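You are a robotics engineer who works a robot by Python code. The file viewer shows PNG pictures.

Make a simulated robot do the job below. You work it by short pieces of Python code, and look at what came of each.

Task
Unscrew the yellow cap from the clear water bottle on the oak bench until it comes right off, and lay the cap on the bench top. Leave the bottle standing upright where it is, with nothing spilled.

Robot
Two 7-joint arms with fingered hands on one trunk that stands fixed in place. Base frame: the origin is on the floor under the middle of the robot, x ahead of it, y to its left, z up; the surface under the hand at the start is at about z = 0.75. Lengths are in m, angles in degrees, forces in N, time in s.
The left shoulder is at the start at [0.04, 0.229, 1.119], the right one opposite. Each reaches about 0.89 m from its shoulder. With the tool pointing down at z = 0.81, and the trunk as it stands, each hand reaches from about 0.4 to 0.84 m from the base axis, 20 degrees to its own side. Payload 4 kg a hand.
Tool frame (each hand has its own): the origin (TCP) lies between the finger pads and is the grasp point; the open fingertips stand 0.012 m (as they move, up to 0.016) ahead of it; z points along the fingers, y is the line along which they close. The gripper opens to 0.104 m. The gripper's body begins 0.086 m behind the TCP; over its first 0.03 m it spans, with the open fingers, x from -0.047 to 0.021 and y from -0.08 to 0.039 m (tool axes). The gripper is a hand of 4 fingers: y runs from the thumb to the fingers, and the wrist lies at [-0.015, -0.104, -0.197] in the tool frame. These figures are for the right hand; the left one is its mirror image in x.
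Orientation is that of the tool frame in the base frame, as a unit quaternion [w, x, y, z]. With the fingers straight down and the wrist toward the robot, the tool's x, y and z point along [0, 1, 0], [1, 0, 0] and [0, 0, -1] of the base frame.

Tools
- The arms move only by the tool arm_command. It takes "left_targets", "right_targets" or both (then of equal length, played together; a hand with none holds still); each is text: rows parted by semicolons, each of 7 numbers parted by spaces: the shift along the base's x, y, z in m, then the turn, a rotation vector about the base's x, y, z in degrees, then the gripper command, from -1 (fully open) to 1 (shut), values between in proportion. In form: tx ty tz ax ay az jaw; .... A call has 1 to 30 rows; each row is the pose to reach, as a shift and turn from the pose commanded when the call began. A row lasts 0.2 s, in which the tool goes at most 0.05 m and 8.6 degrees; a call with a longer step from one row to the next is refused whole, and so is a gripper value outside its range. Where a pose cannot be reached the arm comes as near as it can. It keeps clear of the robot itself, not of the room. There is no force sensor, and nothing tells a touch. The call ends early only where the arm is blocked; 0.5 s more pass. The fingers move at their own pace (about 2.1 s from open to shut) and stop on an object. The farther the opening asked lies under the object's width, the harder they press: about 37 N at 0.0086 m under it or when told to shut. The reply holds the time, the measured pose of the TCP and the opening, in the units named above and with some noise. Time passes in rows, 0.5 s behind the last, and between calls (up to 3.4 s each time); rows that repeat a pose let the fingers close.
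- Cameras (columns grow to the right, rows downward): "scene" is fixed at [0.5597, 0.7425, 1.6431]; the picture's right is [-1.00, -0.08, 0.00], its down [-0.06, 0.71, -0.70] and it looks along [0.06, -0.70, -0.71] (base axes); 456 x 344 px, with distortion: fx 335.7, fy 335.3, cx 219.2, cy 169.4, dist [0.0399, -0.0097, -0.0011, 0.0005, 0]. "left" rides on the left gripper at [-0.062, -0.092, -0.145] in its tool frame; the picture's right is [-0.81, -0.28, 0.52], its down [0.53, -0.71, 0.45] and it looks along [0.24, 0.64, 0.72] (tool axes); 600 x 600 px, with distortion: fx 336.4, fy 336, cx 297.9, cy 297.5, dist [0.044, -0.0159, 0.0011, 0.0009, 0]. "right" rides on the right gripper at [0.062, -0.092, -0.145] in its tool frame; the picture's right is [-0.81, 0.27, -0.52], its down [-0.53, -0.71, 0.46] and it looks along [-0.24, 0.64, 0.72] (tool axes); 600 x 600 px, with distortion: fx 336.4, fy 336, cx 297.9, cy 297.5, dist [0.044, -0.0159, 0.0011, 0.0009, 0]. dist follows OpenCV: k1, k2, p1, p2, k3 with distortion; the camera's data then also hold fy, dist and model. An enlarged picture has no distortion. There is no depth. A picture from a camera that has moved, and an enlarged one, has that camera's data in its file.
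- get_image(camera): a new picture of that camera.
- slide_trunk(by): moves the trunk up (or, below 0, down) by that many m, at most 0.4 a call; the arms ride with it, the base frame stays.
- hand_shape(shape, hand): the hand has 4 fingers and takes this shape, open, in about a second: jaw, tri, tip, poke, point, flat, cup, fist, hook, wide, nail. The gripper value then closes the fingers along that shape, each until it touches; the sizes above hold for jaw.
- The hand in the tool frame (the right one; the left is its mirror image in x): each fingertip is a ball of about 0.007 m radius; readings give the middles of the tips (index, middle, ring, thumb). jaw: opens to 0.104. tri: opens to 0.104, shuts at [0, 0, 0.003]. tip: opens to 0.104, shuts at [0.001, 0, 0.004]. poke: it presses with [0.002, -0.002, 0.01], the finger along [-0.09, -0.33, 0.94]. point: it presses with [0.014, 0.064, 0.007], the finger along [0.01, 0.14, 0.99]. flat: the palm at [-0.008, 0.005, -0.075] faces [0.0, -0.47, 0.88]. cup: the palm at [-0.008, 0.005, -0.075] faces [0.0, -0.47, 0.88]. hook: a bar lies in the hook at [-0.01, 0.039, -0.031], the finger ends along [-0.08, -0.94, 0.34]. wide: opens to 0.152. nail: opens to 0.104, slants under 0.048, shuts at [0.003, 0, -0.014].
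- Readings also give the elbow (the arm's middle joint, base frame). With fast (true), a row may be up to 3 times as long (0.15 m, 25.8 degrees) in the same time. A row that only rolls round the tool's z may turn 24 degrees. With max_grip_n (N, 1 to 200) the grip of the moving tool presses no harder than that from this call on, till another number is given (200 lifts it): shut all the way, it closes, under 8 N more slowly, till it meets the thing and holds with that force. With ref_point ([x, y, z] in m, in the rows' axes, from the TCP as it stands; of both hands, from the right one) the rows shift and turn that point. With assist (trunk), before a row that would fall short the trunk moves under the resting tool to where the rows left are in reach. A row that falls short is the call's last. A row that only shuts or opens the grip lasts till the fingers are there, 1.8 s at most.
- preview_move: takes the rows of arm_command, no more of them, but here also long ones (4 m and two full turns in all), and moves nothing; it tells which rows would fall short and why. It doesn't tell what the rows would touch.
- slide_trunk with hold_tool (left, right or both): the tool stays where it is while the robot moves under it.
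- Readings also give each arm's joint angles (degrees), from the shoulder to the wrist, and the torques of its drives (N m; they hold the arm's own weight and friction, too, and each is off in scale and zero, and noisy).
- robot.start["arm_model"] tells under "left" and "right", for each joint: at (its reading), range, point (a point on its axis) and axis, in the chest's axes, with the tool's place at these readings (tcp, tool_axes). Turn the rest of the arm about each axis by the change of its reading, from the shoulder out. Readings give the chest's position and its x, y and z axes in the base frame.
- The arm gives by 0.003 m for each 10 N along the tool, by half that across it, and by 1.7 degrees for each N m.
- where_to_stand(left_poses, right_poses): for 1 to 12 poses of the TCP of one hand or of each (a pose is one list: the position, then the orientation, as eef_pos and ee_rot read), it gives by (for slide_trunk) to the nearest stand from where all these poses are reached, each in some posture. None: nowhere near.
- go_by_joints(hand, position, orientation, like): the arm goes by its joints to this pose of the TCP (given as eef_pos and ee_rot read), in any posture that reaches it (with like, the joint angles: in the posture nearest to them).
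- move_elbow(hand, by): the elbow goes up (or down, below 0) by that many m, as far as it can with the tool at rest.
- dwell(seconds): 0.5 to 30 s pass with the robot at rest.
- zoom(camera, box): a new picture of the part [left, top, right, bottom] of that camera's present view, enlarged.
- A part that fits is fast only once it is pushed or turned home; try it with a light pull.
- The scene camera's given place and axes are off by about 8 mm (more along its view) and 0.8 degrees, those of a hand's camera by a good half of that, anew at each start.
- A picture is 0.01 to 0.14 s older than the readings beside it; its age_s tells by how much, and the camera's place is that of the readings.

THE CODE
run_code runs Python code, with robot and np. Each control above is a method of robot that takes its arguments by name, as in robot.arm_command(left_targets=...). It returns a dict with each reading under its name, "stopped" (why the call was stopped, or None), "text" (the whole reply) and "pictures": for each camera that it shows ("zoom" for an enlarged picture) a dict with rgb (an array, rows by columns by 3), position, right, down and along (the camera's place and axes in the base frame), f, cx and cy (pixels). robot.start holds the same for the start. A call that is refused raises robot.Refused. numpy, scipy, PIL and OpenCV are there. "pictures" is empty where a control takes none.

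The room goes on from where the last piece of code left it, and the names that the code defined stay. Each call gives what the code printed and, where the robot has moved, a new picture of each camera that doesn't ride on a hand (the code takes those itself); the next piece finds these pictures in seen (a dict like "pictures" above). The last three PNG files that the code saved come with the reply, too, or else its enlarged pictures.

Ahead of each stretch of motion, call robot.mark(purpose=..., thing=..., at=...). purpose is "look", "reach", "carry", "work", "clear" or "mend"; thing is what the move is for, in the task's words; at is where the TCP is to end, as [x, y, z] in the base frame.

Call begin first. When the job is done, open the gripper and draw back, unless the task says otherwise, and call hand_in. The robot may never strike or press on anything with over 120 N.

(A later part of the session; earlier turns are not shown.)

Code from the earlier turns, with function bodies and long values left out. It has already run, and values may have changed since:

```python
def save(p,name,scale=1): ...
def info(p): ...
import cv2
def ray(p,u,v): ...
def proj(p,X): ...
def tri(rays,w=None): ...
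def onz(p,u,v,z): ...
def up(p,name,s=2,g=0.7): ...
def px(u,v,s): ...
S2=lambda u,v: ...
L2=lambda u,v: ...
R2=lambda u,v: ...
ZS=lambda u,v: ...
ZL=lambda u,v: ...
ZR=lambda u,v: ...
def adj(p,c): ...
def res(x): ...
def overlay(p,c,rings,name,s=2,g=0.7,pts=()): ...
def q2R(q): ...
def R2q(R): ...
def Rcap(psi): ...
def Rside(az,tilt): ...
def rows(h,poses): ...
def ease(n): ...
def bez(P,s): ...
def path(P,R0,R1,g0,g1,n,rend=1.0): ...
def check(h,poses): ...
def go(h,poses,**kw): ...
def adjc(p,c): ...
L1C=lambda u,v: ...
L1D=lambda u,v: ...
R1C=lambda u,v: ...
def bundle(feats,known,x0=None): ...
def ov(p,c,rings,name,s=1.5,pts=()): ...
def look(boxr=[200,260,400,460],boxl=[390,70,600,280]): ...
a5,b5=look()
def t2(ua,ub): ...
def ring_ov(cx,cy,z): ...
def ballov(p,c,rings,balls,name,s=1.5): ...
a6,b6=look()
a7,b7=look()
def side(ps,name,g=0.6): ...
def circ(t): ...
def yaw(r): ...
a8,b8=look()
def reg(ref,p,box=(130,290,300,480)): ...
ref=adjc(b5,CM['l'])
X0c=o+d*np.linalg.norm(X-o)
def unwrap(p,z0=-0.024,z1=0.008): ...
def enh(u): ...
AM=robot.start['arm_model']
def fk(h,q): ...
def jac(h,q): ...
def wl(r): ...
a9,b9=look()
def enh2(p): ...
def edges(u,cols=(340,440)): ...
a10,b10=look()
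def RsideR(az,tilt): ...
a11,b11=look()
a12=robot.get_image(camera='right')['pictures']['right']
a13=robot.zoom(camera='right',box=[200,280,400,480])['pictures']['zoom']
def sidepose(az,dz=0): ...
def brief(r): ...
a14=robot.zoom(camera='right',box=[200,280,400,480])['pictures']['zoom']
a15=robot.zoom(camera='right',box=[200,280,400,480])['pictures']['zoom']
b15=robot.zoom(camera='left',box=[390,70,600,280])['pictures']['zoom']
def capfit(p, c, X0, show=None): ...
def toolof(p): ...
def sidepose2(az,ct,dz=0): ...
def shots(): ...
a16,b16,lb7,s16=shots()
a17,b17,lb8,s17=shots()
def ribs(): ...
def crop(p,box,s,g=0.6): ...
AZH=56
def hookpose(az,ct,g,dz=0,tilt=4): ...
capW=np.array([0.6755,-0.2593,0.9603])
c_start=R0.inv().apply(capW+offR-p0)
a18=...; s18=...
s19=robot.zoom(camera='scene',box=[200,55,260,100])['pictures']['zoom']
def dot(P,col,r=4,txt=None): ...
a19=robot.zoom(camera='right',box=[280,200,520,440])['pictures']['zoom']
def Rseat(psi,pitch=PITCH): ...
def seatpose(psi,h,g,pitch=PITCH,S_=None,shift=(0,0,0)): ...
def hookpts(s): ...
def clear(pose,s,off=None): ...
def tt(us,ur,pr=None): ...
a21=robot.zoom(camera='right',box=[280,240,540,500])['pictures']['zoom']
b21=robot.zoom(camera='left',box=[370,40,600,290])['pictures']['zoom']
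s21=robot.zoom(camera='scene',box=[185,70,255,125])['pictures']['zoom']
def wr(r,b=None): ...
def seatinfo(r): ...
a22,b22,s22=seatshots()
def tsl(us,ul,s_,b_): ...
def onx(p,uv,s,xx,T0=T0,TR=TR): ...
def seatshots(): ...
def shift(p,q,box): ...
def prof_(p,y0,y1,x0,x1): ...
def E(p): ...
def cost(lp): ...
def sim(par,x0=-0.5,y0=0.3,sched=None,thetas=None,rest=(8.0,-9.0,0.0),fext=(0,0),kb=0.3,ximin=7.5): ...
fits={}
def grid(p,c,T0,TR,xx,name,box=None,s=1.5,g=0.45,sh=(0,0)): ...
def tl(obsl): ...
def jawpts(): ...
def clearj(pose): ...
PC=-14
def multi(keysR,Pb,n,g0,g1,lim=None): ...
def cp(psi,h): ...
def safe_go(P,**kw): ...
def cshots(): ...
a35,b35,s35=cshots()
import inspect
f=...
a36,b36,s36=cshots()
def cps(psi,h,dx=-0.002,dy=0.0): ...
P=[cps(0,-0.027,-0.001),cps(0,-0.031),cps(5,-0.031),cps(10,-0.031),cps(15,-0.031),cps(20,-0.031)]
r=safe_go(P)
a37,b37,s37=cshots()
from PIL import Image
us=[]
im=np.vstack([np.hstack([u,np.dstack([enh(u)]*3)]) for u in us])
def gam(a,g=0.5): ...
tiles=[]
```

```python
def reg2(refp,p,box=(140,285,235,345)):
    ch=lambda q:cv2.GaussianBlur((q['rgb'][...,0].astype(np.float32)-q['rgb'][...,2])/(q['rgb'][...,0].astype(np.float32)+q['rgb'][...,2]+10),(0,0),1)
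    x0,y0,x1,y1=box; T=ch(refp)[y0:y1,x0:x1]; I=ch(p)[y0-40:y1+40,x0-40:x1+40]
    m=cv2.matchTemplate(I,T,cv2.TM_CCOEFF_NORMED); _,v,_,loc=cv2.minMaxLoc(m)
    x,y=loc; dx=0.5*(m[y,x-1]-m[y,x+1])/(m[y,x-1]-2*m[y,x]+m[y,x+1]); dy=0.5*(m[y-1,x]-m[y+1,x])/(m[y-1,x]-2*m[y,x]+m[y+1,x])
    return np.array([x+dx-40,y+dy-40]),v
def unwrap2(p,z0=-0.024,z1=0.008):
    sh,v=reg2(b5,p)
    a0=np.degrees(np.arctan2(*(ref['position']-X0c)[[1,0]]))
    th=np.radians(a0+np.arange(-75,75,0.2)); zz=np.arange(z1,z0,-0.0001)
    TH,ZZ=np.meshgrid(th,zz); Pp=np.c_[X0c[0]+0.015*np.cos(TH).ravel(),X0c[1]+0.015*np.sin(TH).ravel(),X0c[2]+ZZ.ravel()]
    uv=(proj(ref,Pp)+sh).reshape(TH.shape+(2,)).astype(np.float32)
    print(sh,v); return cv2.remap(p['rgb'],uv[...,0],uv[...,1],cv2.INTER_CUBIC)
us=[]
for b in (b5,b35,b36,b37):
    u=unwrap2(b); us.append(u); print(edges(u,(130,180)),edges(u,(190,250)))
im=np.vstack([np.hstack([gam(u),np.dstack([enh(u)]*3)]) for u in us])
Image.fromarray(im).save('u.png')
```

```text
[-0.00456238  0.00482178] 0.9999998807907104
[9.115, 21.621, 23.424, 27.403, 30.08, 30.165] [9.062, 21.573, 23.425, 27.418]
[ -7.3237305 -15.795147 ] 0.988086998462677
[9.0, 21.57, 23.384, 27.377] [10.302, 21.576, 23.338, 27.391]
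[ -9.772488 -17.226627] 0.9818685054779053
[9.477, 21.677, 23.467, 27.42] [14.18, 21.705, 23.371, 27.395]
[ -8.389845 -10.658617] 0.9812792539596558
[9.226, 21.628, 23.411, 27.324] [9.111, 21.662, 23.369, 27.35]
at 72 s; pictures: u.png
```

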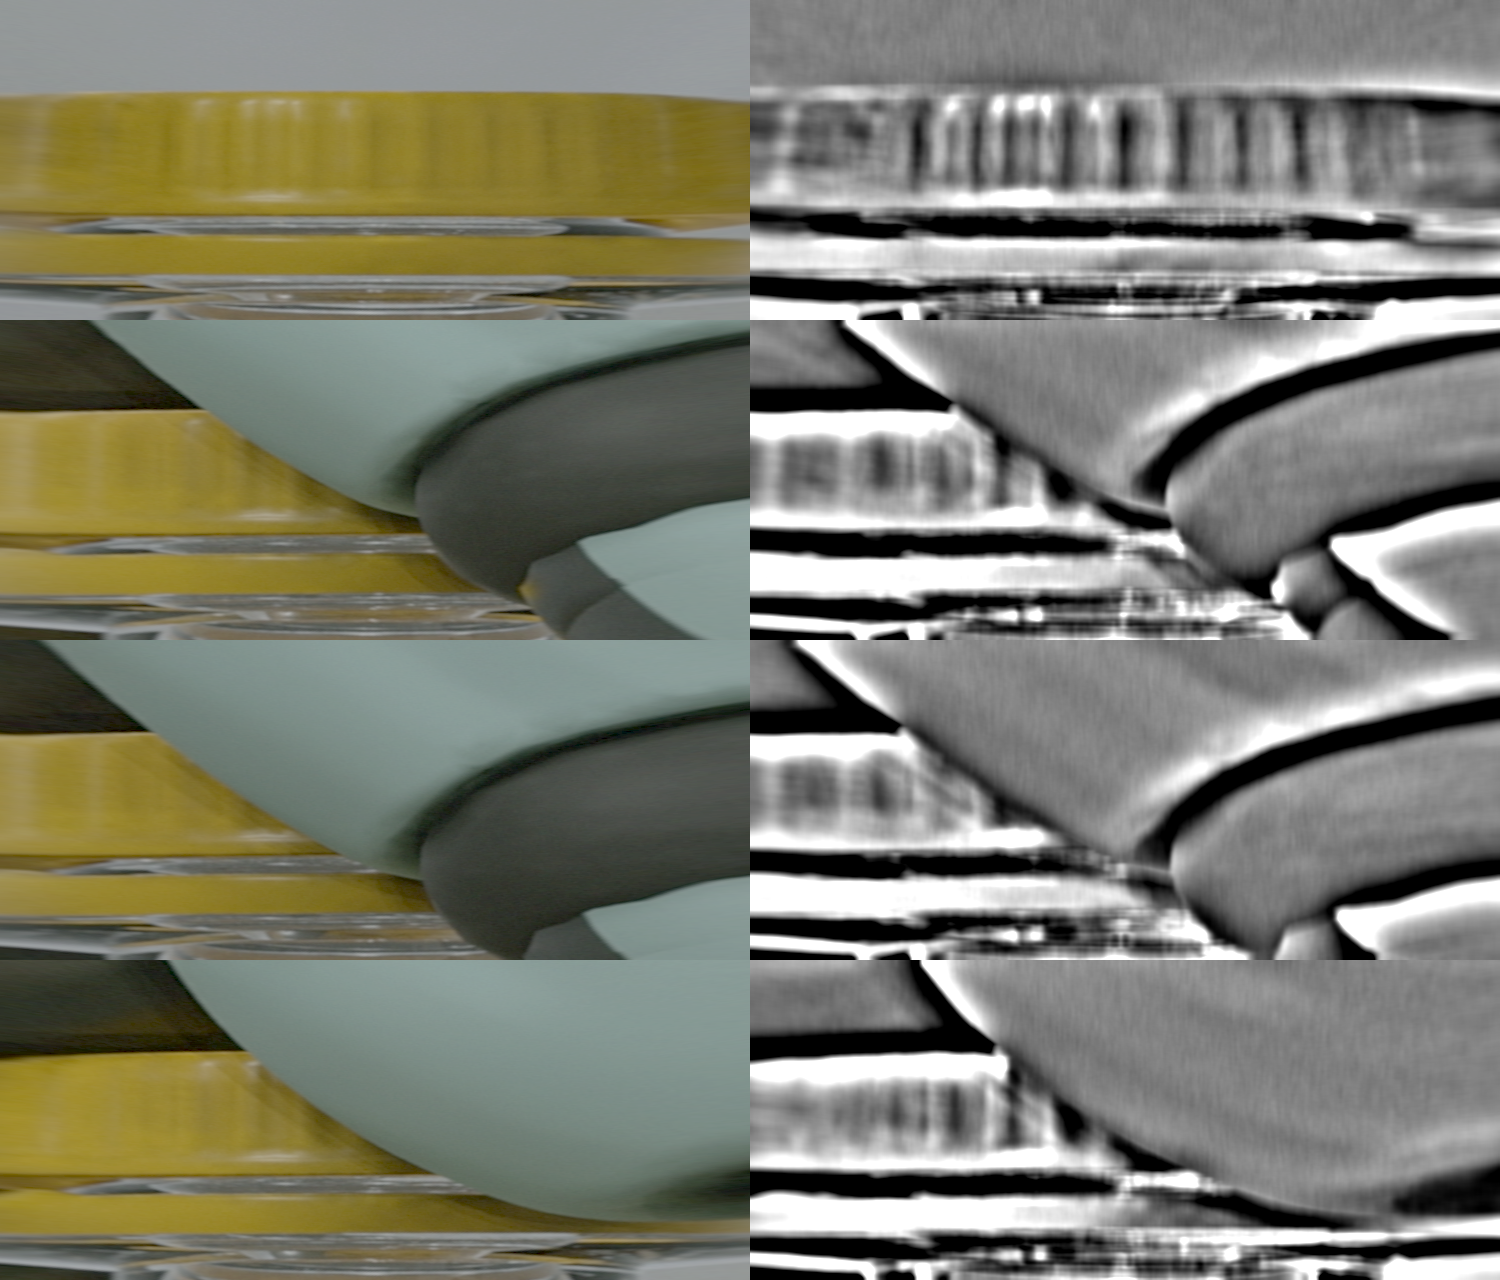

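```python
import types,time
G=dict(globals())
fs=[k for k,v in G.items() if isinstance(v,types.FunctionType)]
print(fs)
print([ (k,v.get('t')) for k,v in G.items() if isinstance(v,dict) and 'text' in v])
print([k for k,v in G.items() if isinstance(v,dict) and 'rgb' in v])
print([k for k,v in G.items() if not isinstance(v,(dict,types.FunctionType,types.ModuleType)) and not k.startswith('_')])
print([k for k,v in G.items() if isinstance(v,dict) and 'rgb' not in v and 'text' not in v])
import os; print(os.getcwd(), os.listdir('.'))
```

```text
['save', 'info', 'ray', 'proj', 'tri', 'onz', 'up', 'least_squares', 'px', 'S2', 'L2', 'R2', 'ZS', 'ZL', 'ZR', 'adj', 'res', 'overlay', 'q2R', 'R2q', 'Rcap', 'Rside', 'rows', 'ease', 'bez', 'path', 'check', 'go', 'adjc', 'L1C', 'L1D', 'R1C', 'bundle', 'ov', 'look', 't2', 'ring_ov', 'ballov', 'side', 'circ', 'yaw', 'reg', 'unwrap', 'enh', 'fk', 'jac', 'wl', 'enh2', 'edges', 'RsideR', 'sidepose', 'brief', 'capfit', 'toolof', 'sidepose2', 'shots', 'ribs', 'crop', 'hookpose', 'dot', 'Rseat', 'seatpose', 'hookpts', 'clear', 'tt', 'wr', 'seatinfo', 'seatshots', 'tsl', 'onx', 'shift', 'prof_', 'E', 'sim', 'cost', 'f', 'cst', 'grid', 'tl', 'jawpts', 'clearj', 'multi', 'cp', 'safe_go', 'cshots', 'cps', 'gam', 'reg2', 'unwrap2']
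[('l', None), ('r', 70.8), ('st', 0.0), ('pv', None), ('rr', 14.9), ('rb_', 34.9), ('pre_r', 44.8), ('r_before', 54.7), ('pre2', 66.9)]
['sc', 'z', 'z1', 'l0', 'r0', 'zs', 'zl', 'zr', 's2', 'l2', 'r2', 'l1', 'r1', 'l1c', 'l1d', 'r1c', 'l3', 'r3', 'l4', 'r4', 'r4c', 'l4c', 'q', 'a5', 'b5', 'A', 'Bc', 'a6', 'b6', 'lb0', 'a7', 'b7', 'lb1', 'a8', 'b8', 'lb2', 'ref', 'b8b', 'bz', 'a9', 'b9', 'lb3', 'bz2', 'az2', 'p', 'a10', 'b10', 'lb4', 'bz3', 'a11', 'b11', 'lb5', 'a12', 'b12', 'a13', 'b13', 'a14', 'b14', 'a15', 'b15', 'lb6', 'az3', 'sz', 'l15', 'a16', 'b16', 'lb7', 's16', 'bz4', 'a17', 'b17', 'lb8', 's17', 'bz5', 'ra', 'sa', 'rb', 'sb', 'bz6', 'a18', 'b18', 's18', 's19', 'a19', 'b20', 'bz7', 'a21', 'b21', 's21', 'a22', 'b22', 's22', 'a23', 'b23', 's23', 'l23', 'z2', 'a24', 'b24', 's24', 'a25', 'b25', 's25', 'a26', 'b26', 's26', 'a27', 'b27', 's27', 's27b', 'a28', 'b28', 's28', 'a29', 'b29', 's29', 'a30', 'b30', 's30', 'a31', 'b31', 's31', 'b32', 'l32', 's32', 'l33', 's33', 'a33', 'a34', 'b34', 's34', 'a35', 'b35', 's35', 'a36', 'b36', 's36', 'a37', 'b37', 's37', 'b']
['robot', 'Rot', 'capr', 'pr', 'names', 'X0', 'x', 'cov', 'sd', 'i', 'n', 'bx', 'by', 'rings', 'Slerp', 'Rdown', 'B', 'az', 't', 'R', 'g', 'pre', 'c', 'RL', 'zL', 'gL', 'preL', 'p0', 'P', 'TL', 'tips', 'known', 'zt', 'capT', 'zc', 'cR', 'preR', 'gopen', 'off', 'g2', 'X', 'nom', 'tp', 'c0', 'c1', 'X0c', 'o', 'd', 'U', 'ql', 'J', 'base', 'W', 'tq', 'rd', 'u', 'cols', 'e', 'ct', 'C', 'capC', 'R0', 'az0', 'R1', 'g3', 'Jr', 'AZ0', 'z1_', 'preS', 'rv', 's', 'offR', 'gS', 'g4', 'CS', 'tf', 'uv', 'sh', 'v', 'ct0', 'ct1', 'ct2', 'zc0', 'AZH', 'RH', 'capW', 'c_start', 'sz_', 'sx', 'T0', 'TR', 'im', 'y', 'dd', 'ot', 'dt', 'xx', 'PITCH', 'S', 'capTop', 'offH', 'prof', 'profd', 'PSI0', 'end', 's0', 's1', 'sp', 'H', 'sn', 'rg',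 'base_tq', 'gH', 'pA', 'pB', 'psi', 'a19b', 'offH_old', 'TH', 't0', 'par', 'mu', 'T2', 'x0', 'TL3', 'Lhome', 'SC', 'pit', 'ps', 'PC', 'endC', 'mid', 'err', 'us', 'tiles']
['__builtins__', 'seen', 'feats', 'sig', 'sol', 'CC', 'cmd', 'last', 'CM', 'pts', 'AM', '__warningregistry__', 'obs', 'fits']
/workdir/runs/start0 ['l1.png', 'o3.png', 'now.json', '.link', 'r1.png', 'r1c.png', 'l2.png', '.new', 'l1c.png', '.mark', 'l1d.png', '.shown', 's2.png', 'z1.png', 'o1.png', 'l0.png', 'u.png', 'printed.txt', 'zr.png', 'o2.png', 'r2.png', 'pics', 'r0.png', 'zl.png', 'zs.png']
at 72 s; pictures: none, as the robot has not moved
```

```python
print(AZH,capW,c_start)
def tile(ps,name,h=450,g=0.55,nc=3):
    ts=[cv2.resize(gam(p['rgb'],g),(int(p['rgb'].shape[1]*h/p['rgb'].shape[0]),h),interpolation=cv2.INTER_AREA) for p in ps]
    w=max(t.shape[1] for t in ts); ts=[np.pad(t,((0,0),(0,w-t.shape[1]),(0,0))) for t in ts]
    while len(ts)%nc: ts.append(np.zeros_like(ts[0]))
    Image.fromarray(np.vstack([np.hstack(ts[i:i+nc]) for i in range(0,len(ts),nc)])).save(name)
tile([s18,s19,a19,s21,a21,b21,s22,a22,b22],'o1.png')
tile([a6,a7,a8,a9,a10,a11,a12,a13,a14],'o2.png')
tile([a15,a16,a17,b15,b16,b17,s16,s17,a18],'o3.png')
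```

```text
56 [ 0.6755 -0.2593  0.9603] [-0.00042262  0.002      -0.01594061]
at 72 s; pictures: o1.png, o2.png, o3.png
```

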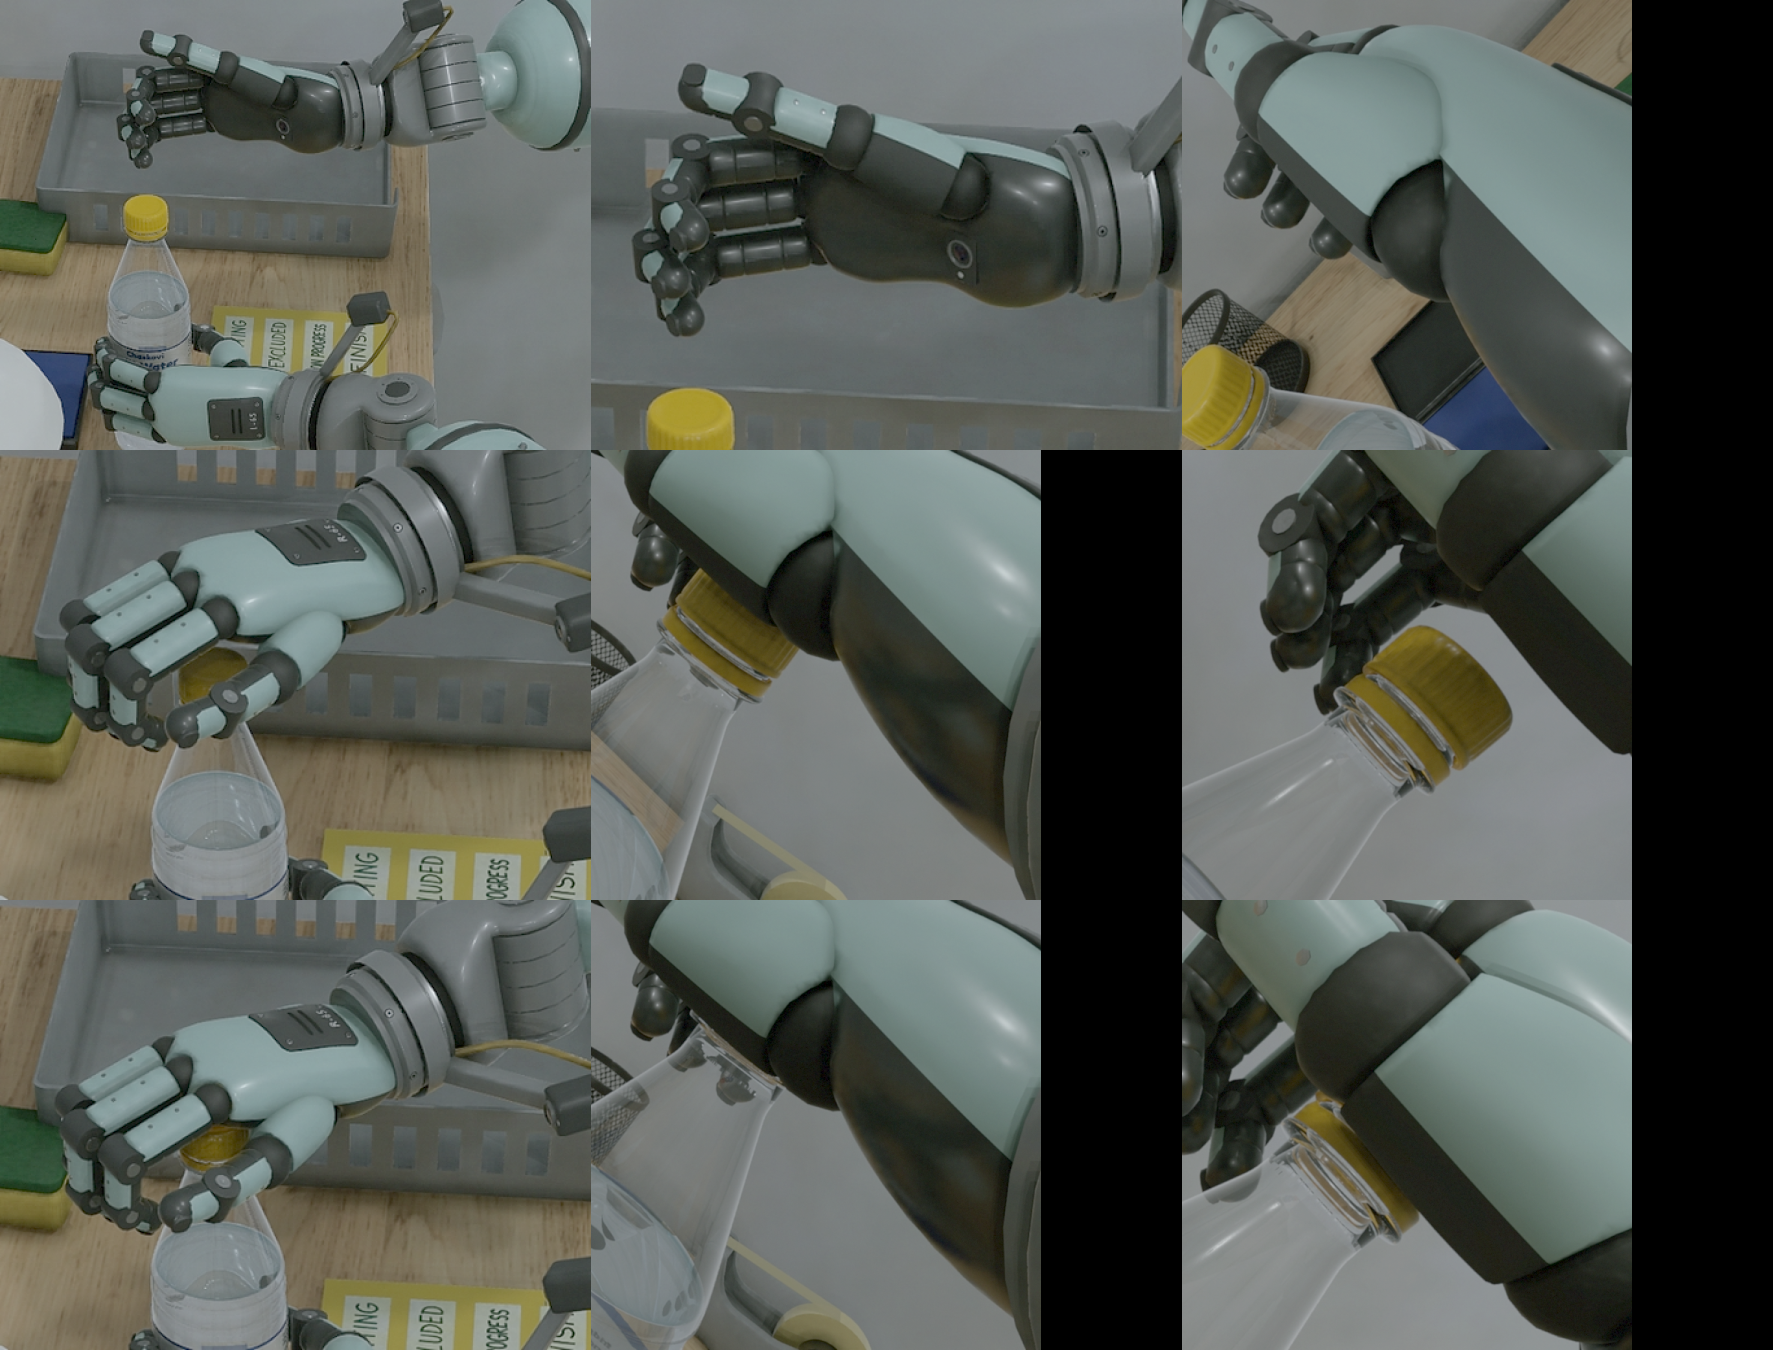

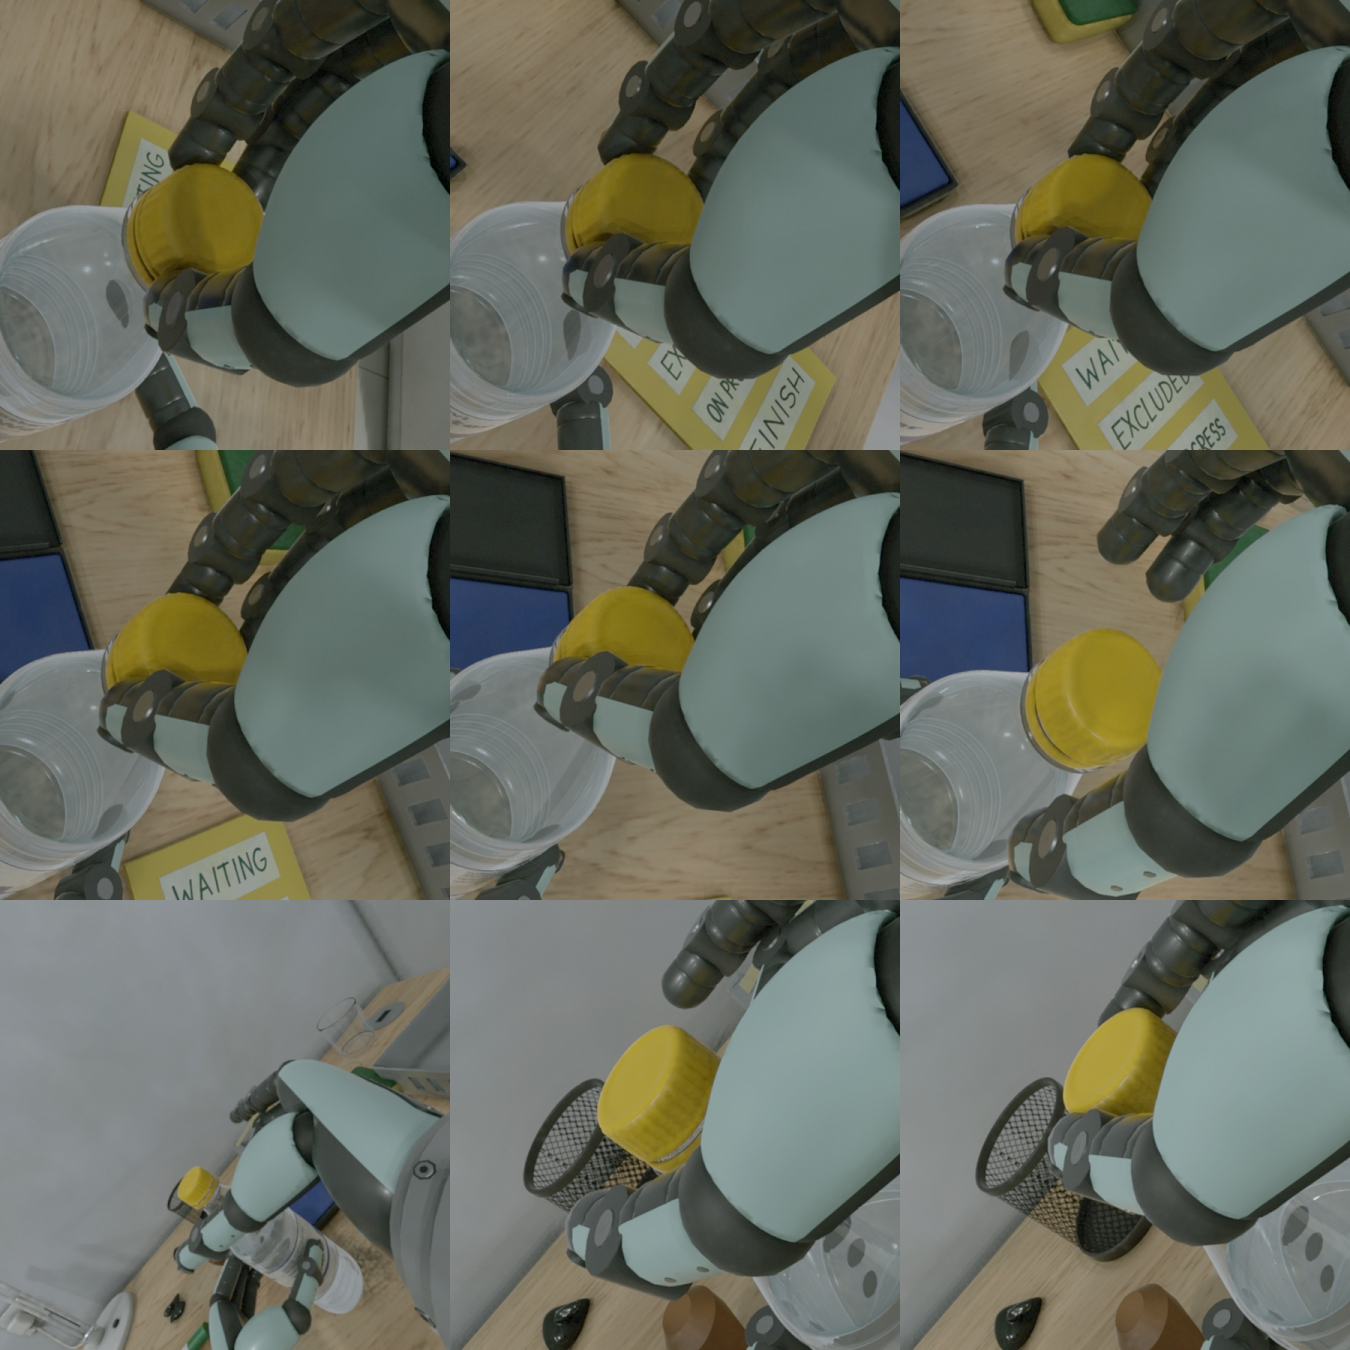

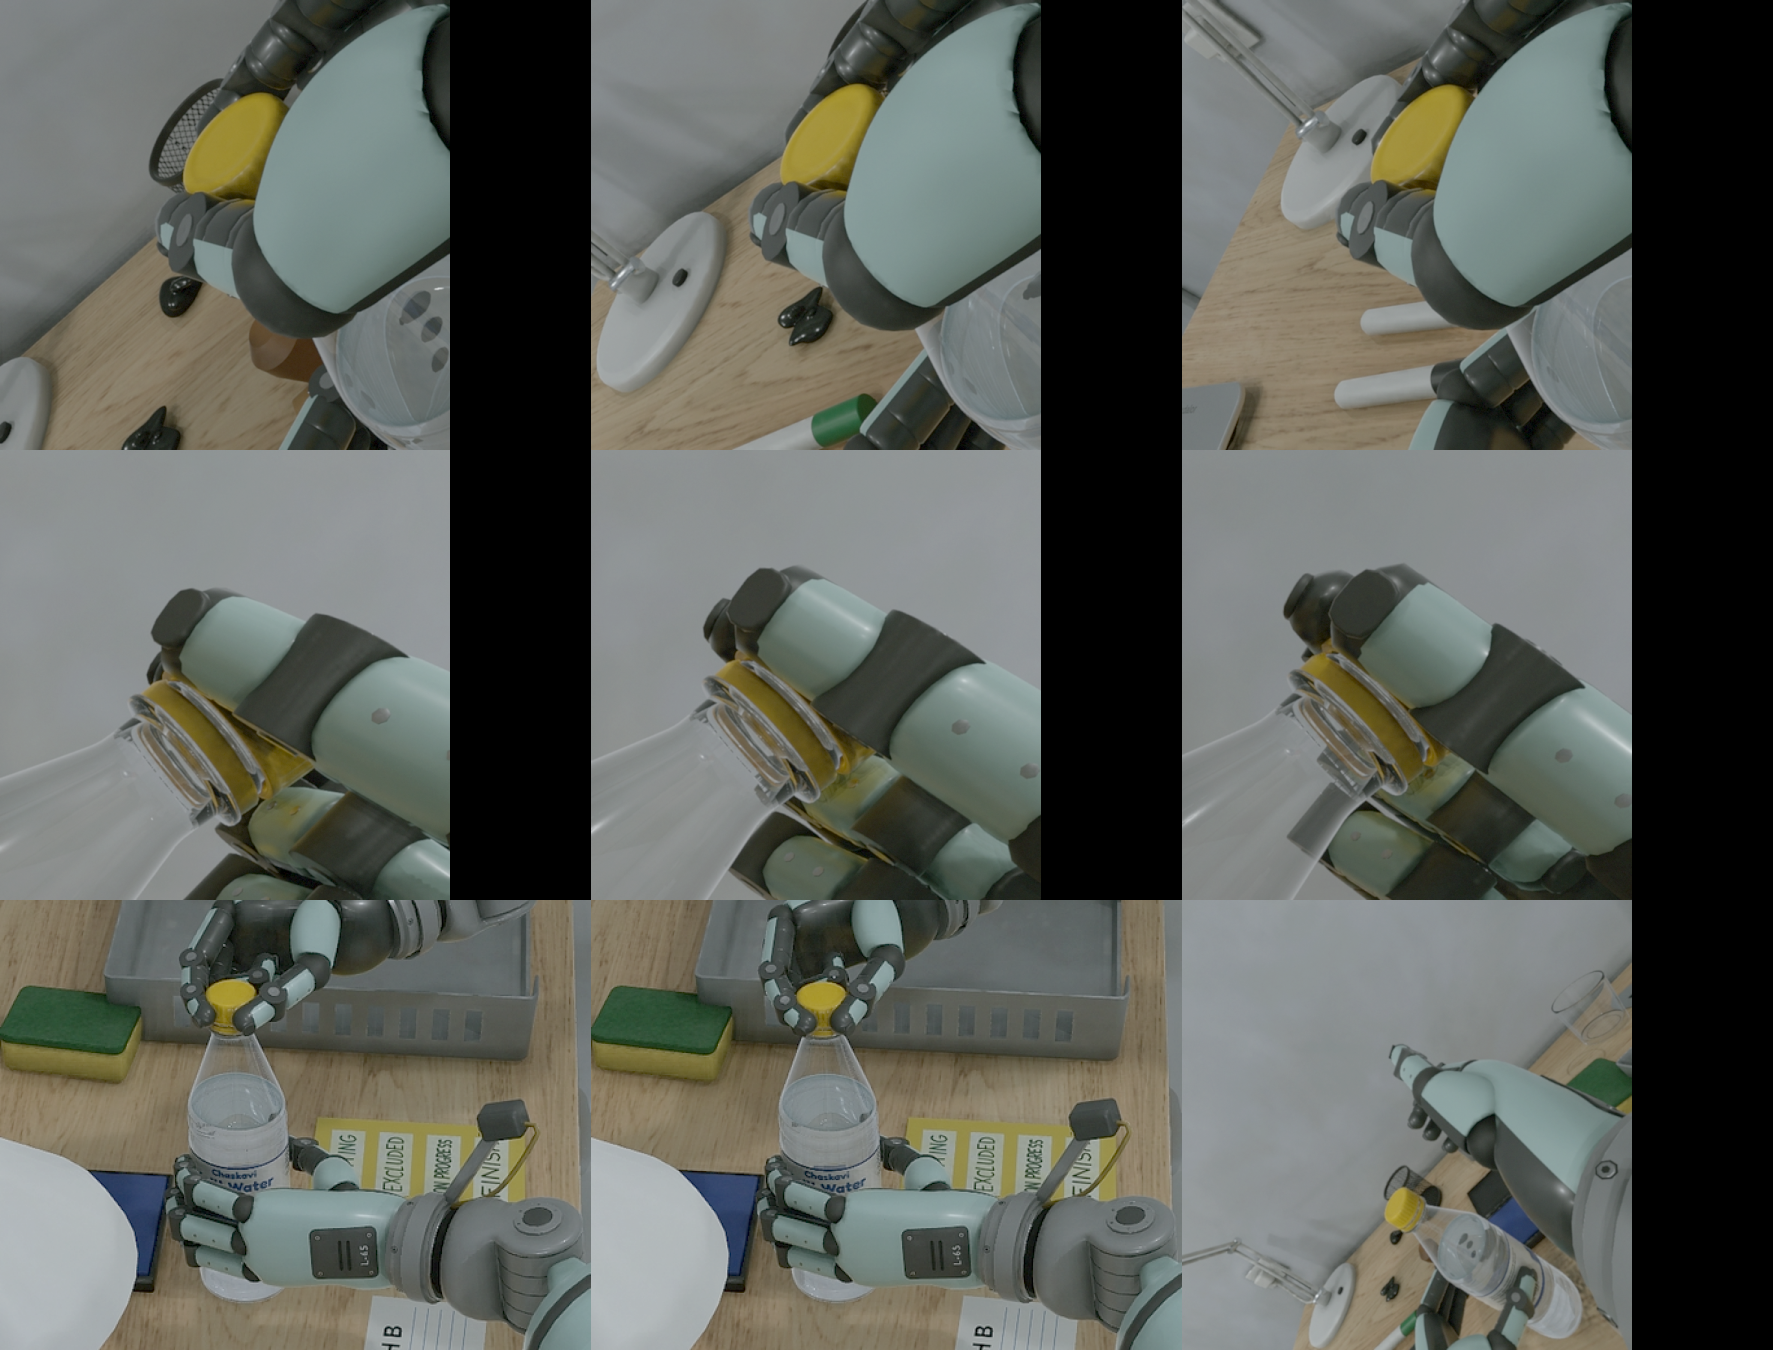

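```python
for h in ('left','right'):
    m=AM[h]; Pp=np.array(m['point']); print(h,'at',np.round(m['at'],1)); print(' range',m['range']); print(np.round(Pp,4)); print(np.round(m['axis'],3)); print(m['tcp'])
    print(np.round(np.linalg.norm(np.diff(Pp,axis=0),axis=1),4))
for psi in (-80,-60,-50,-40,-30,-20,0):
    print(psi,robot.where_to_stand(left_poses=[[0.6755,-0.258,0.9625]+list(map(float,R2q(Rcap(psi))))])['text'][:200])
```

```text
left at [  92.4   19.5  -56.   108.1   61.4 -116.8   71.6]
 range [[-66.0, 170.0], [-23.0, 147.0], [-147.0, 147.0], [2.0, 144.0], [-164.0, 164.0], [-115.0, 115.0], [-172.0, 172.0]]
[[0.0248 0.158  0.0007]
 [0.0248 0.2289 0.0007]
 [0.1221 0.2635 0.006 ]
 [0.3565 0.3203 0.036 ]
 [0.3801 0.2371 0.0962]
 [0.3674 0.0554 0.2096]
 [0.4017 0.0555 0.1666]]
[[ 0.    -1.     0.   ]
 [-0.055  0.     0.998]
 [-0.941 -0.334 -0.052]
 [ 0.232 -0.527 -0.818]
 [ 0.059  0.847 -0.529]
 [-0.742 -0.317 -0.591]
 [-0.623 -0.001  0.782]]
[0.4771, 0.0407, 0.0153]
[0.0709 0.1034 0.243  0.1054 0.2146 0.055 ]
right at [  54.9   70.   -13.4  115.2   74.4 -102.4   28.6]
 range [[-66.0, 170.0], [-23.0, 147.0], [-147.0, 147.0], [2.0, 144.0], [-164.0, 164.0], [-115.0, 115.0], [-172.0, 172.0]]
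[[ 0.0248 -0.1579  0.0007]
 [ 0.0248 -0.2289  0.0007]
 [ 0.0541 -0.326  -0.0193]
 [ 0.1445 -0.5501 -0.0452]
 [ 0.2161 -0.5274  0.0288]
 [ 0.3317 -0.4263  0.1786]
 [ 0.3658 -0.4264  0.1355]]
[[ 0.    -1.     0.   ]
 [-0.564  0.    -0.826]
 [ 0.283 -0.94  -0.193]
 [-0.624 -0.333  0.707]
 [ 0.539  0.471  0.698]
 [ 0.377 -0.876  0.3  ]
 [ 0.62  -0.002 -0.784]]
[0.4408, -0.4119, -0.0162]
[0.071  0.1034 0.243  0.1054 0.2145 0.055 ]
-80 by: None
-60 by: None
-50 by: None
-40 by: None
-30 by: None
-20 by: None
0 by: None
at 76 s; pictures: scene
```

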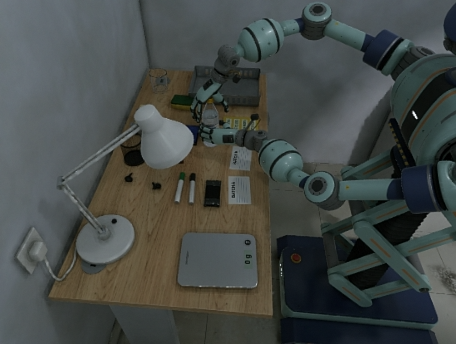

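```python
a38,b38,s38=cshots()
def simN(par,sign,x0,nf=3,thetas=np.arange(0,72,2.),kb=0.3,Nt=None,Nf=None):
    kxt,kyt,kyf,Nf0,Nt0,kxi,mu=par; R=15.0; r=7.0; kn=10.; kt=10.
    Nf=Nf or Nf0; Nt=Nt or Nt0*nf/2
    rest=np.array([6.,-11,-28,0] if nf==3 else [8.,-9,0]); n_=len(rest)
    K=np.array([[kxi,kyf],[20.,kyf]]+([[kxi,kyf]] if nf==3 else [])+[[kxt,kyt]]); c=np.array([x0,0.]); cn=c.copy()
    sg=np.r_[np.ones(n_-1),-1.]
    y=sg*np.sqrt(np.maximum((R+r-0.3)**2-(rest-c[0])**2,1)); p=np.c_[rest,y]; touch=p.copy()
    N=np.r_[np.full(n_-1,Nf),Nt]; ft=np.zeros(n_); out=[]; al=np.arctan2(*(p-c).T[::-1]); thp=0
    seq=[(0,s) for s in (0.1,0.25,0.4,0.6,0.8,1.0)]+[(t*sign,1.0) for t in thetas]
    M=np.r_[80,80,np.tile([50,35],n_)]
    for k,(th,s) in enumerate(seq):
        tg=touch.copy(); tg[:,1]-=sg*N*s/K[:,1]
        dth=np.radians(th-thp); thp=th
        def forces(v):
            c=v[:2]; p=v[2:].reshape(n_,2); d=p-c; L=np.hypot(d[:,0],d[:,1]); n=d/L[:,None]; t=n[:,::-1]*[-1,1]
            a=np.arctan2(d[:,1],d[:,0]); da=(a-al+np.pi)%(2*np.pi)-np.pi
            fn=kn*np.maximum(R+r-L,0); tr=ft+kt*(R*dth-(R+r-2)*da); f=np.minimum(np.maximum(tr,-mu*fn),mu*fn)
            Fp=fn[:,None]*n+f[:,None]*t; Fs=K*(p-tg)
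            if p[0,0]<rest[0]-0.5: Fs[0,0]+=15*(p[0,0]-rest[0]+0.5)
            if nf==3 and p[2,0]>rest[2]+0.5: Fs[2,0]+=15*(p[2,0]-rest[2]-0.5)
            return np.concatenate([-Fp.sum(0)-kb*(c-cn),(Fp-Fs).ravel()]),f,fn,a
        v=np.r_[c,p.ravel()]; vel=np.zeros(len(v))
        for it in range(400):
            F=forces(v)[0]; vel=0.8*vel+F/M; v=v+vel
            if np.abs(F).max()<0.05: break
        F,ft,fn,al=forces(v); c=v[:2]; p=v[2:].reshape(n_,2)
        if s==1.0: out.append(np.r_[th,sign*ft.sum()*R*1e-3,c,p.ravel(),fn,ft])
    return np.array(out)
for m_,pr_ in fits.items():
    print('mu',m_)
    for sign,nm in ((1,'right'),(-1,'left')):
        for nf,x0 in ((2,-0.5),(3,-2.5),(3,-7),(3,-11),(3,-15)):
            o=simN(pr_,sign,x0,nf); i=o[:,1].argmax()
            print(' ',nm,nf,x0,'max %.2f at %d'%(o[i,1],o[i,0]),'T@10,20,30,40,60',np.round(o[[6,11,16,21,31],1],2),'c',np.round(o[i,2:4],1))
```

```text
mu 0.7
  right 2 -0.5 max 0.66 at 56 T@10,20,30,40,60 [0.18 0.36 0.49 0.59 0.66] c [ 5.8 -1.2]
  right 3 -2.5 max 0.47 at 52 T@10,20,30,40,60 [0.11 0.26 0.37 0.44 0.45] c [3.9 2.2]
  right 3 -7 max 0.30 at 32 T@10,20,30,40,60 [0.1  0.22 0.28 0.05 0.04] c [-3.3  0.6]
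  right 3 -11 max 0.16 at 20 T@10,20,30,40,60 [0.01 0.16 0.1  0.07 0.06] c [-9.  8.]
  right 3 -15 max 0.06 at 20 T@10,20,30,40,60 [0.05 0.06 0.06 0.06 0.06] c [-13.5 -15.4]
  left 2 -0.5 max 0.25 at -54 T@10,20,30,40,60 [0.12 0.17 0.21 0.24 0.25] c [3.5 0. ]
  left 3 -2.5 max 0.21 at -38 T@10,20,30,40,60 [0.17 0.2  0.21 0.21 0.18] c [-0.   3.9]
  left 3 -7 max 0.18 at -8 T@10,20,30,40,60 [0.16 0.05 0.05 0.08 0.08] c [-9.   5.2]
  left 3 -11 max 0.23 at -2 T@10,20,30,40,60 [-0.01  0.07  0.08  0.08  0.07] c [-11.4   9.7]
  left 3 -15 max 0.04 at -28 T@10,20,30,40,60 [0.03 0.04 0.04 0.04 0.04] c [-20.8 -15.4]
mu 1.0
  right 2 -0.5 max 0.69 at 54 T@10,20,30,40,60 [0.19 0.39 0.53 0.63 0.68] c [ 5.9 -1.2]
  right 3 -2.5 max 0.52 at 50 T@10,20,30,40,60 [0.12 0.3  0.43 0.5  0.49] c [4.1 3.3]
  right 3 -7 max 0.45 at 48 T@10,20,30,40,60 [0.1  0.26 0.37 0.43 0.42] c [0.4 1.2]
  right 3 -11 max 0.36 at 54 T@10,20,30,40,60 [-0.01  0.13  0.23  0.31  0.35] c [-3.   8.9]
  right 3 -15 max 0.12 at 46 T@10,20,30,40,60 [0.04 0.07 0.09 0.08 0.05] c [-12.2 -19.8]
  left 2 -0.5 max 0.28 at -46 T@10,20,30,40,60 [0.17 0.22 0.26 0.28 0.26] c [ 2.1 -0.4]
  left 3 -2.5 max 0.28 at -36 T@10,20,30,40,60 [0.23 0.26 0.28 0.28 0.22] c [-1.2  4.6]
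  left 3 -7 max 0.41 at -22 T@10,20,30,40,60 [0.24 0.41 0.4  0.38 0.28] c [-9.5  5.1]
  left 3 -11 max 0.34 at -2 T@10,20,30,40,60 [ 0.29 -0.02  0.1   0.19  0.29] c [-11.4   3.1]
  left 3 -15 max 0.06 at -66 T@10,20,30,40,60 [0.03 0.03 0.04 0.04 0.06] c [-31.6 -17. ]
mu 1.4
  right 2 -0.5 max 0.73 at 54 T@10,20,30,40,60 [0.2  0.42 0.57 0.67 0.72] c [ 6.1 -1.2]
  right 3 -2.5 max 0.59 at 50 T@10,20,30,40,60 [0.14 0.33 0.48 0.56 0.56] c [4.4 4.6]
  right 3 -7 max 0.50 at 46 T@10,20,30,40,60 [0.13 0.29 0.41 0.49 0.46] c [0.4 2.6]
  right 3 -11 max 0.39 at 46 T@10,20,30,40,60 [-0.06  0.23  0.33  0.39  0.34] c [-3.   0.7]
  right 3 -15 max -0.05 at 26 T@10,20,30,40,60 [-0.21 -0.1  -0.05 -0.08 -0.13] c [-10.6   3.9]
  left 2 -0.5 max 0.50 at -22 T@10,20,30,40,60 [0.21 0.38 0.34 0.35 0.29] c [-0.7 -1.1]
  left 3 -2.5 max 0.48 at -44 T@10,20,30,40,60 [0.23 0.29 0.3  0.43 0.27] c [-1.1  5.6]
  left 3 -7 max 0.48 at -22 T@10,20,30,40,60 [0.24 0.44 0.46 0.44 0.34] c [-10.2   6. ]
  left 3 -11 max 0.68 at -20 T@10,20,30,40,60 [0.41 0.68 0.06 0.05 0.05] c [-14.4   4.5]
  left 3 -15 max 0.43 at -6 T@10,20,30,40,60 [0.02 0.03 0.03 0.03 0.05] c [-16.1   4.8]
at 79 s; pictures: o1.png, o2.png, o3.png
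```

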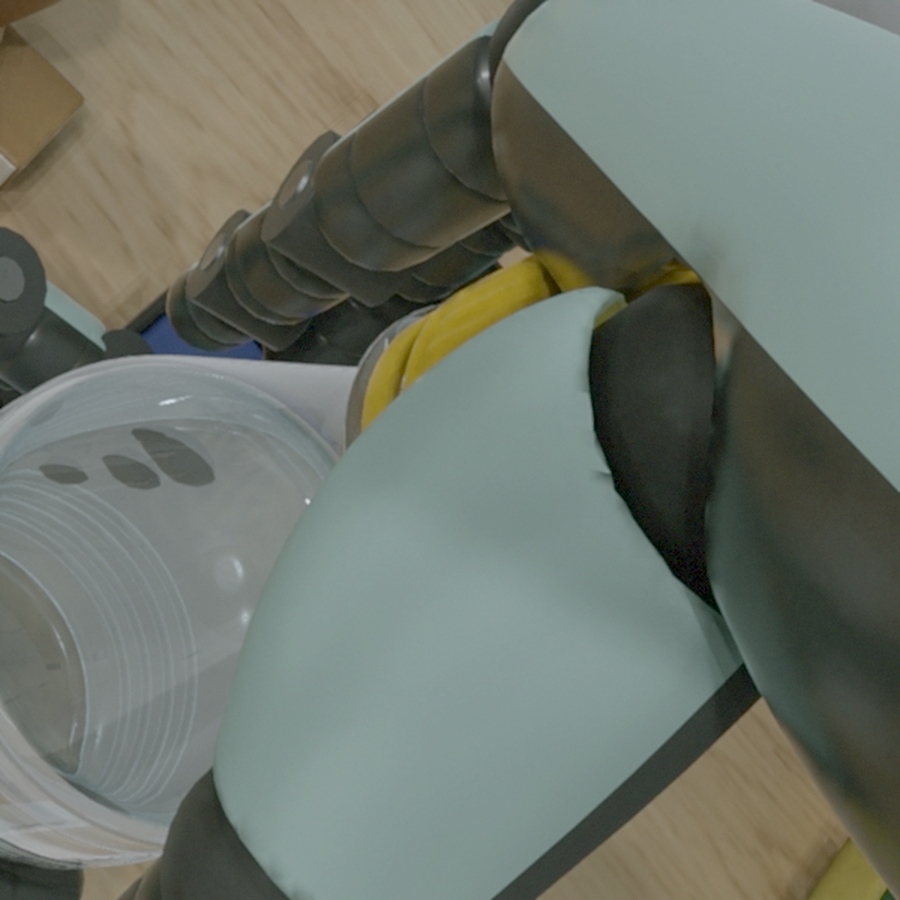

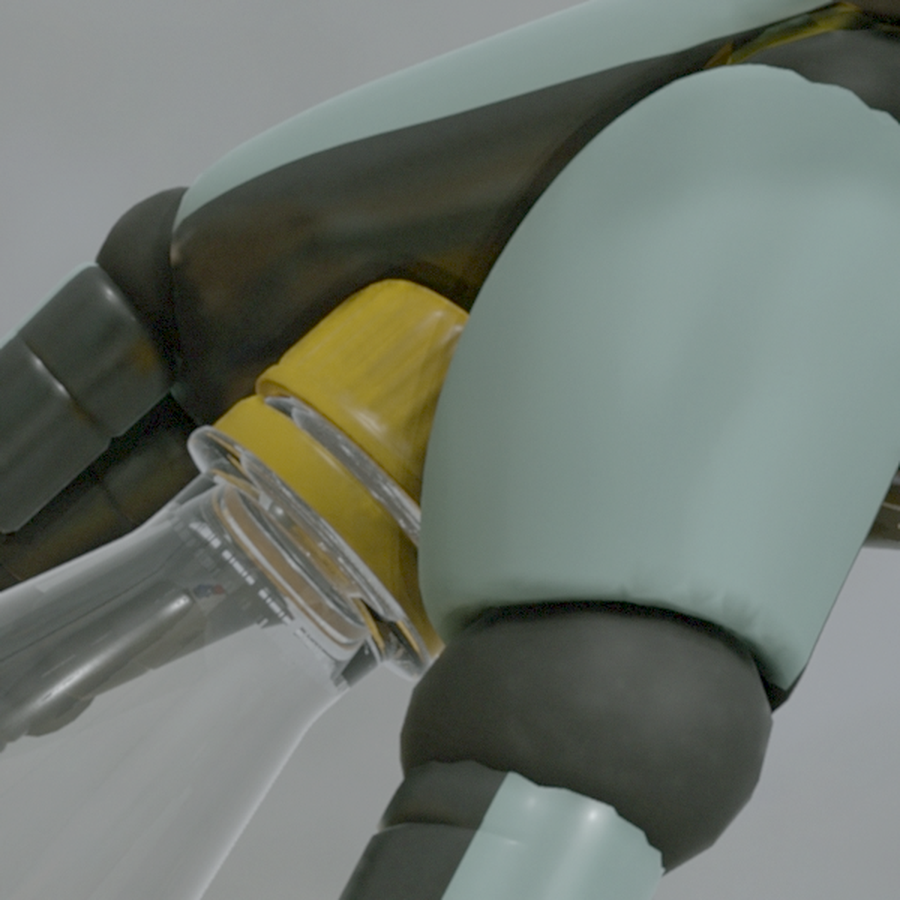

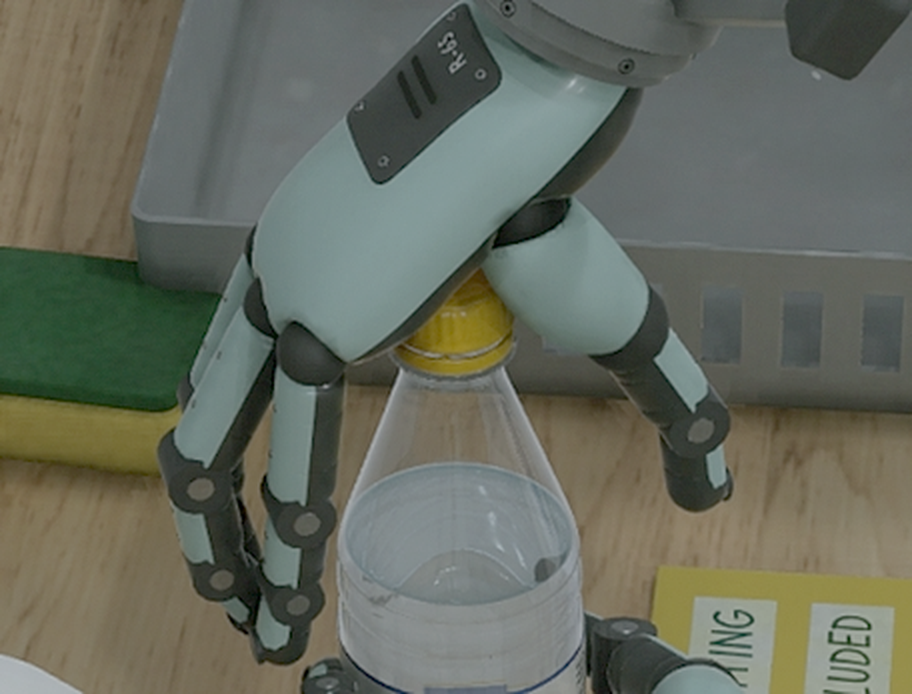

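```python
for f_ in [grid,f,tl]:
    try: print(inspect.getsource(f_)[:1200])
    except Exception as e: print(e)
for m_,pr_ in fits.items():
    print('mu',m_)
    for x0 in (-0.5,-3,-5,-7,-9):
        line=[]
        for W_ in (45,60,75,90):
            th=np.r_[np.arange(0,W_+1,3.),np.full(14,float(W_))]; n0=6+len(th)-14
            o=sim(pr_,x0=x0,y0=0,thetas=th,sched=lambda t,k:1.0 if k<n0 else 1-(k-n0+1)/10.)
            i=o[:,1].argmax(); line.append('W%d: %.2f->%.2f(lev %.1f)'%(W_,o[len(th)-15,1],o[i,1],1-max(0,i-(len(th)-15))/10))
        print('  x0',x0,' | '.join(line))
```

```text
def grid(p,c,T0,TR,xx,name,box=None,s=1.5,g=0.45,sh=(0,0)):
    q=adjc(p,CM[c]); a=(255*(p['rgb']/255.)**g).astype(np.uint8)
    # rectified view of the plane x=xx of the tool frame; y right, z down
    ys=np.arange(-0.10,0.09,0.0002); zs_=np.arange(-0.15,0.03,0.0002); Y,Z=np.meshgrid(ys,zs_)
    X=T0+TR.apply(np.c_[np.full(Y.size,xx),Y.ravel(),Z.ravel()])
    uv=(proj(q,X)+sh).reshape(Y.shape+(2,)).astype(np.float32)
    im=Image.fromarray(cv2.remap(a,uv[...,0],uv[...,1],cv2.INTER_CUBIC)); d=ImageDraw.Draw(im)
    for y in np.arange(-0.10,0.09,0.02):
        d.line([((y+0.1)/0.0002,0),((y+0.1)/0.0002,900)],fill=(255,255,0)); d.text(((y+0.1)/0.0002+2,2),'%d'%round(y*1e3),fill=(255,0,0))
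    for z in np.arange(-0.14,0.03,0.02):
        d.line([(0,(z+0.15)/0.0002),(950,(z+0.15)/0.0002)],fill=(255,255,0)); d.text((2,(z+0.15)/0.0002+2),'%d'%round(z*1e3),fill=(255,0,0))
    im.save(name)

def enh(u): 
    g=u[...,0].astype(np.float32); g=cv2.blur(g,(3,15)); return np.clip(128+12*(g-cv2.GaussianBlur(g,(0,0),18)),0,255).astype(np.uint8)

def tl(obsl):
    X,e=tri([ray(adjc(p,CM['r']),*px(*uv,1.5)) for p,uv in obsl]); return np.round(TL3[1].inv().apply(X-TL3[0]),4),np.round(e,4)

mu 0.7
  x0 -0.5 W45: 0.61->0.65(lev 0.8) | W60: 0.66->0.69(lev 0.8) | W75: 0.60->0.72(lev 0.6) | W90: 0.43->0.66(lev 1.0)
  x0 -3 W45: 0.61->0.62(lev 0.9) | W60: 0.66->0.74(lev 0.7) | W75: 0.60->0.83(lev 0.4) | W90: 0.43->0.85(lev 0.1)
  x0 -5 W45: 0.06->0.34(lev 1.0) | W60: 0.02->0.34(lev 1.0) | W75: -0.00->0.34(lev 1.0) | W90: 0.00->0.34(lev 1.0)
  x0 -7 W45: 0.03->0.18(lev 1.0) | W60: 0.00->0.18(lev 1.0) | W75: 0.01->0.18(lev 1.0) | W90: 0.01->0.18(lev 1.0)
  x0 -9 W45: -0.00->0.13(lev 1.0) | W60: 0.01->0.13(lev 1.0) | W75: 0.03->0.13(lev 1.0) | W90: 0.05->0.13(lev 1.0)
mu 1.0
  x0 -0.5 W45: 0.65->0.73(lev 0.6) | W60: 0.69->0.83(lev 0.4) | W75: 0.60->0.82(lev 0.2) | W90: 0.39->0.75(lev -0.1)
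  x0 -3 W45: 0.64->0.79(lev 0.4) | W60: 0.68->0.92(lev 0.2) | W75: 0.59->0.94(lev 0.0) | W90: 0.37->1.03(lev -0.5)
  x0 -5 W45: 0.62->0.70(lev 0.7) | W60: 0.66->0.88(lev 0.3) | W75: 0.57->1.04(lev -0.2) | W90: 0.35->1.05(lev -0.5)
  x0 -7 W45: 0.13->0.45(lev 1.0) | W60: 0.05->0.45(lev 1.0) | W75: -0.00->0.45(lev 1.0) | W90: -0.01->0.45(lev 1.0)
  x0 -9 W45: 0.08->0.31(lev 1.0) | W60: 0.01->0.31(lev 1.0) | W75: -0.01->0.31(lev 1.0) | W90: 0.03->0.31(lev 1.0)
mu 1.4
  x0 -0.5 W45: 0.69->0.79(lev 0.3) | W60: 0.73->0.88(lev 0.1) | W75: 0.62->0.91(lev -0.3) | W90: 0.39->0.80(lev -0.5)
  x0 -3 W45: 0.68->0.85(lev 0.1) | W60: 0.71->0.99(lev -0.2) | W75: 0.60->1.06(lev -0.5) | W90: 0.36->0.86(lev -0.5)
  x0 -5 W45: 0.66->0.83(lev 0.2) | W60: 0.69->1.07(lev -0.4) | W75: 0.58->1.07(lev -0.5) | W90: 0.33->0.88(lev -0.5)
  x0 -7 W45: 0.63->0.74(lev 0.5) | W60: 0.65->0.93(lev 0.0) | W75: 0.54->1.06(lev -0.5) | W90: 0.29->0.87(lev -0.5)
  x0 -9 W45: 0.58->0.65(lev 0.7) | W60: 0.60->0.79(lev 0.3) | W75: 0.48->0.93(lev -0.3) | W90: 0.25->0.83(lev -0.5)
at 79 s; pictures: none, as the robot has not moved
```

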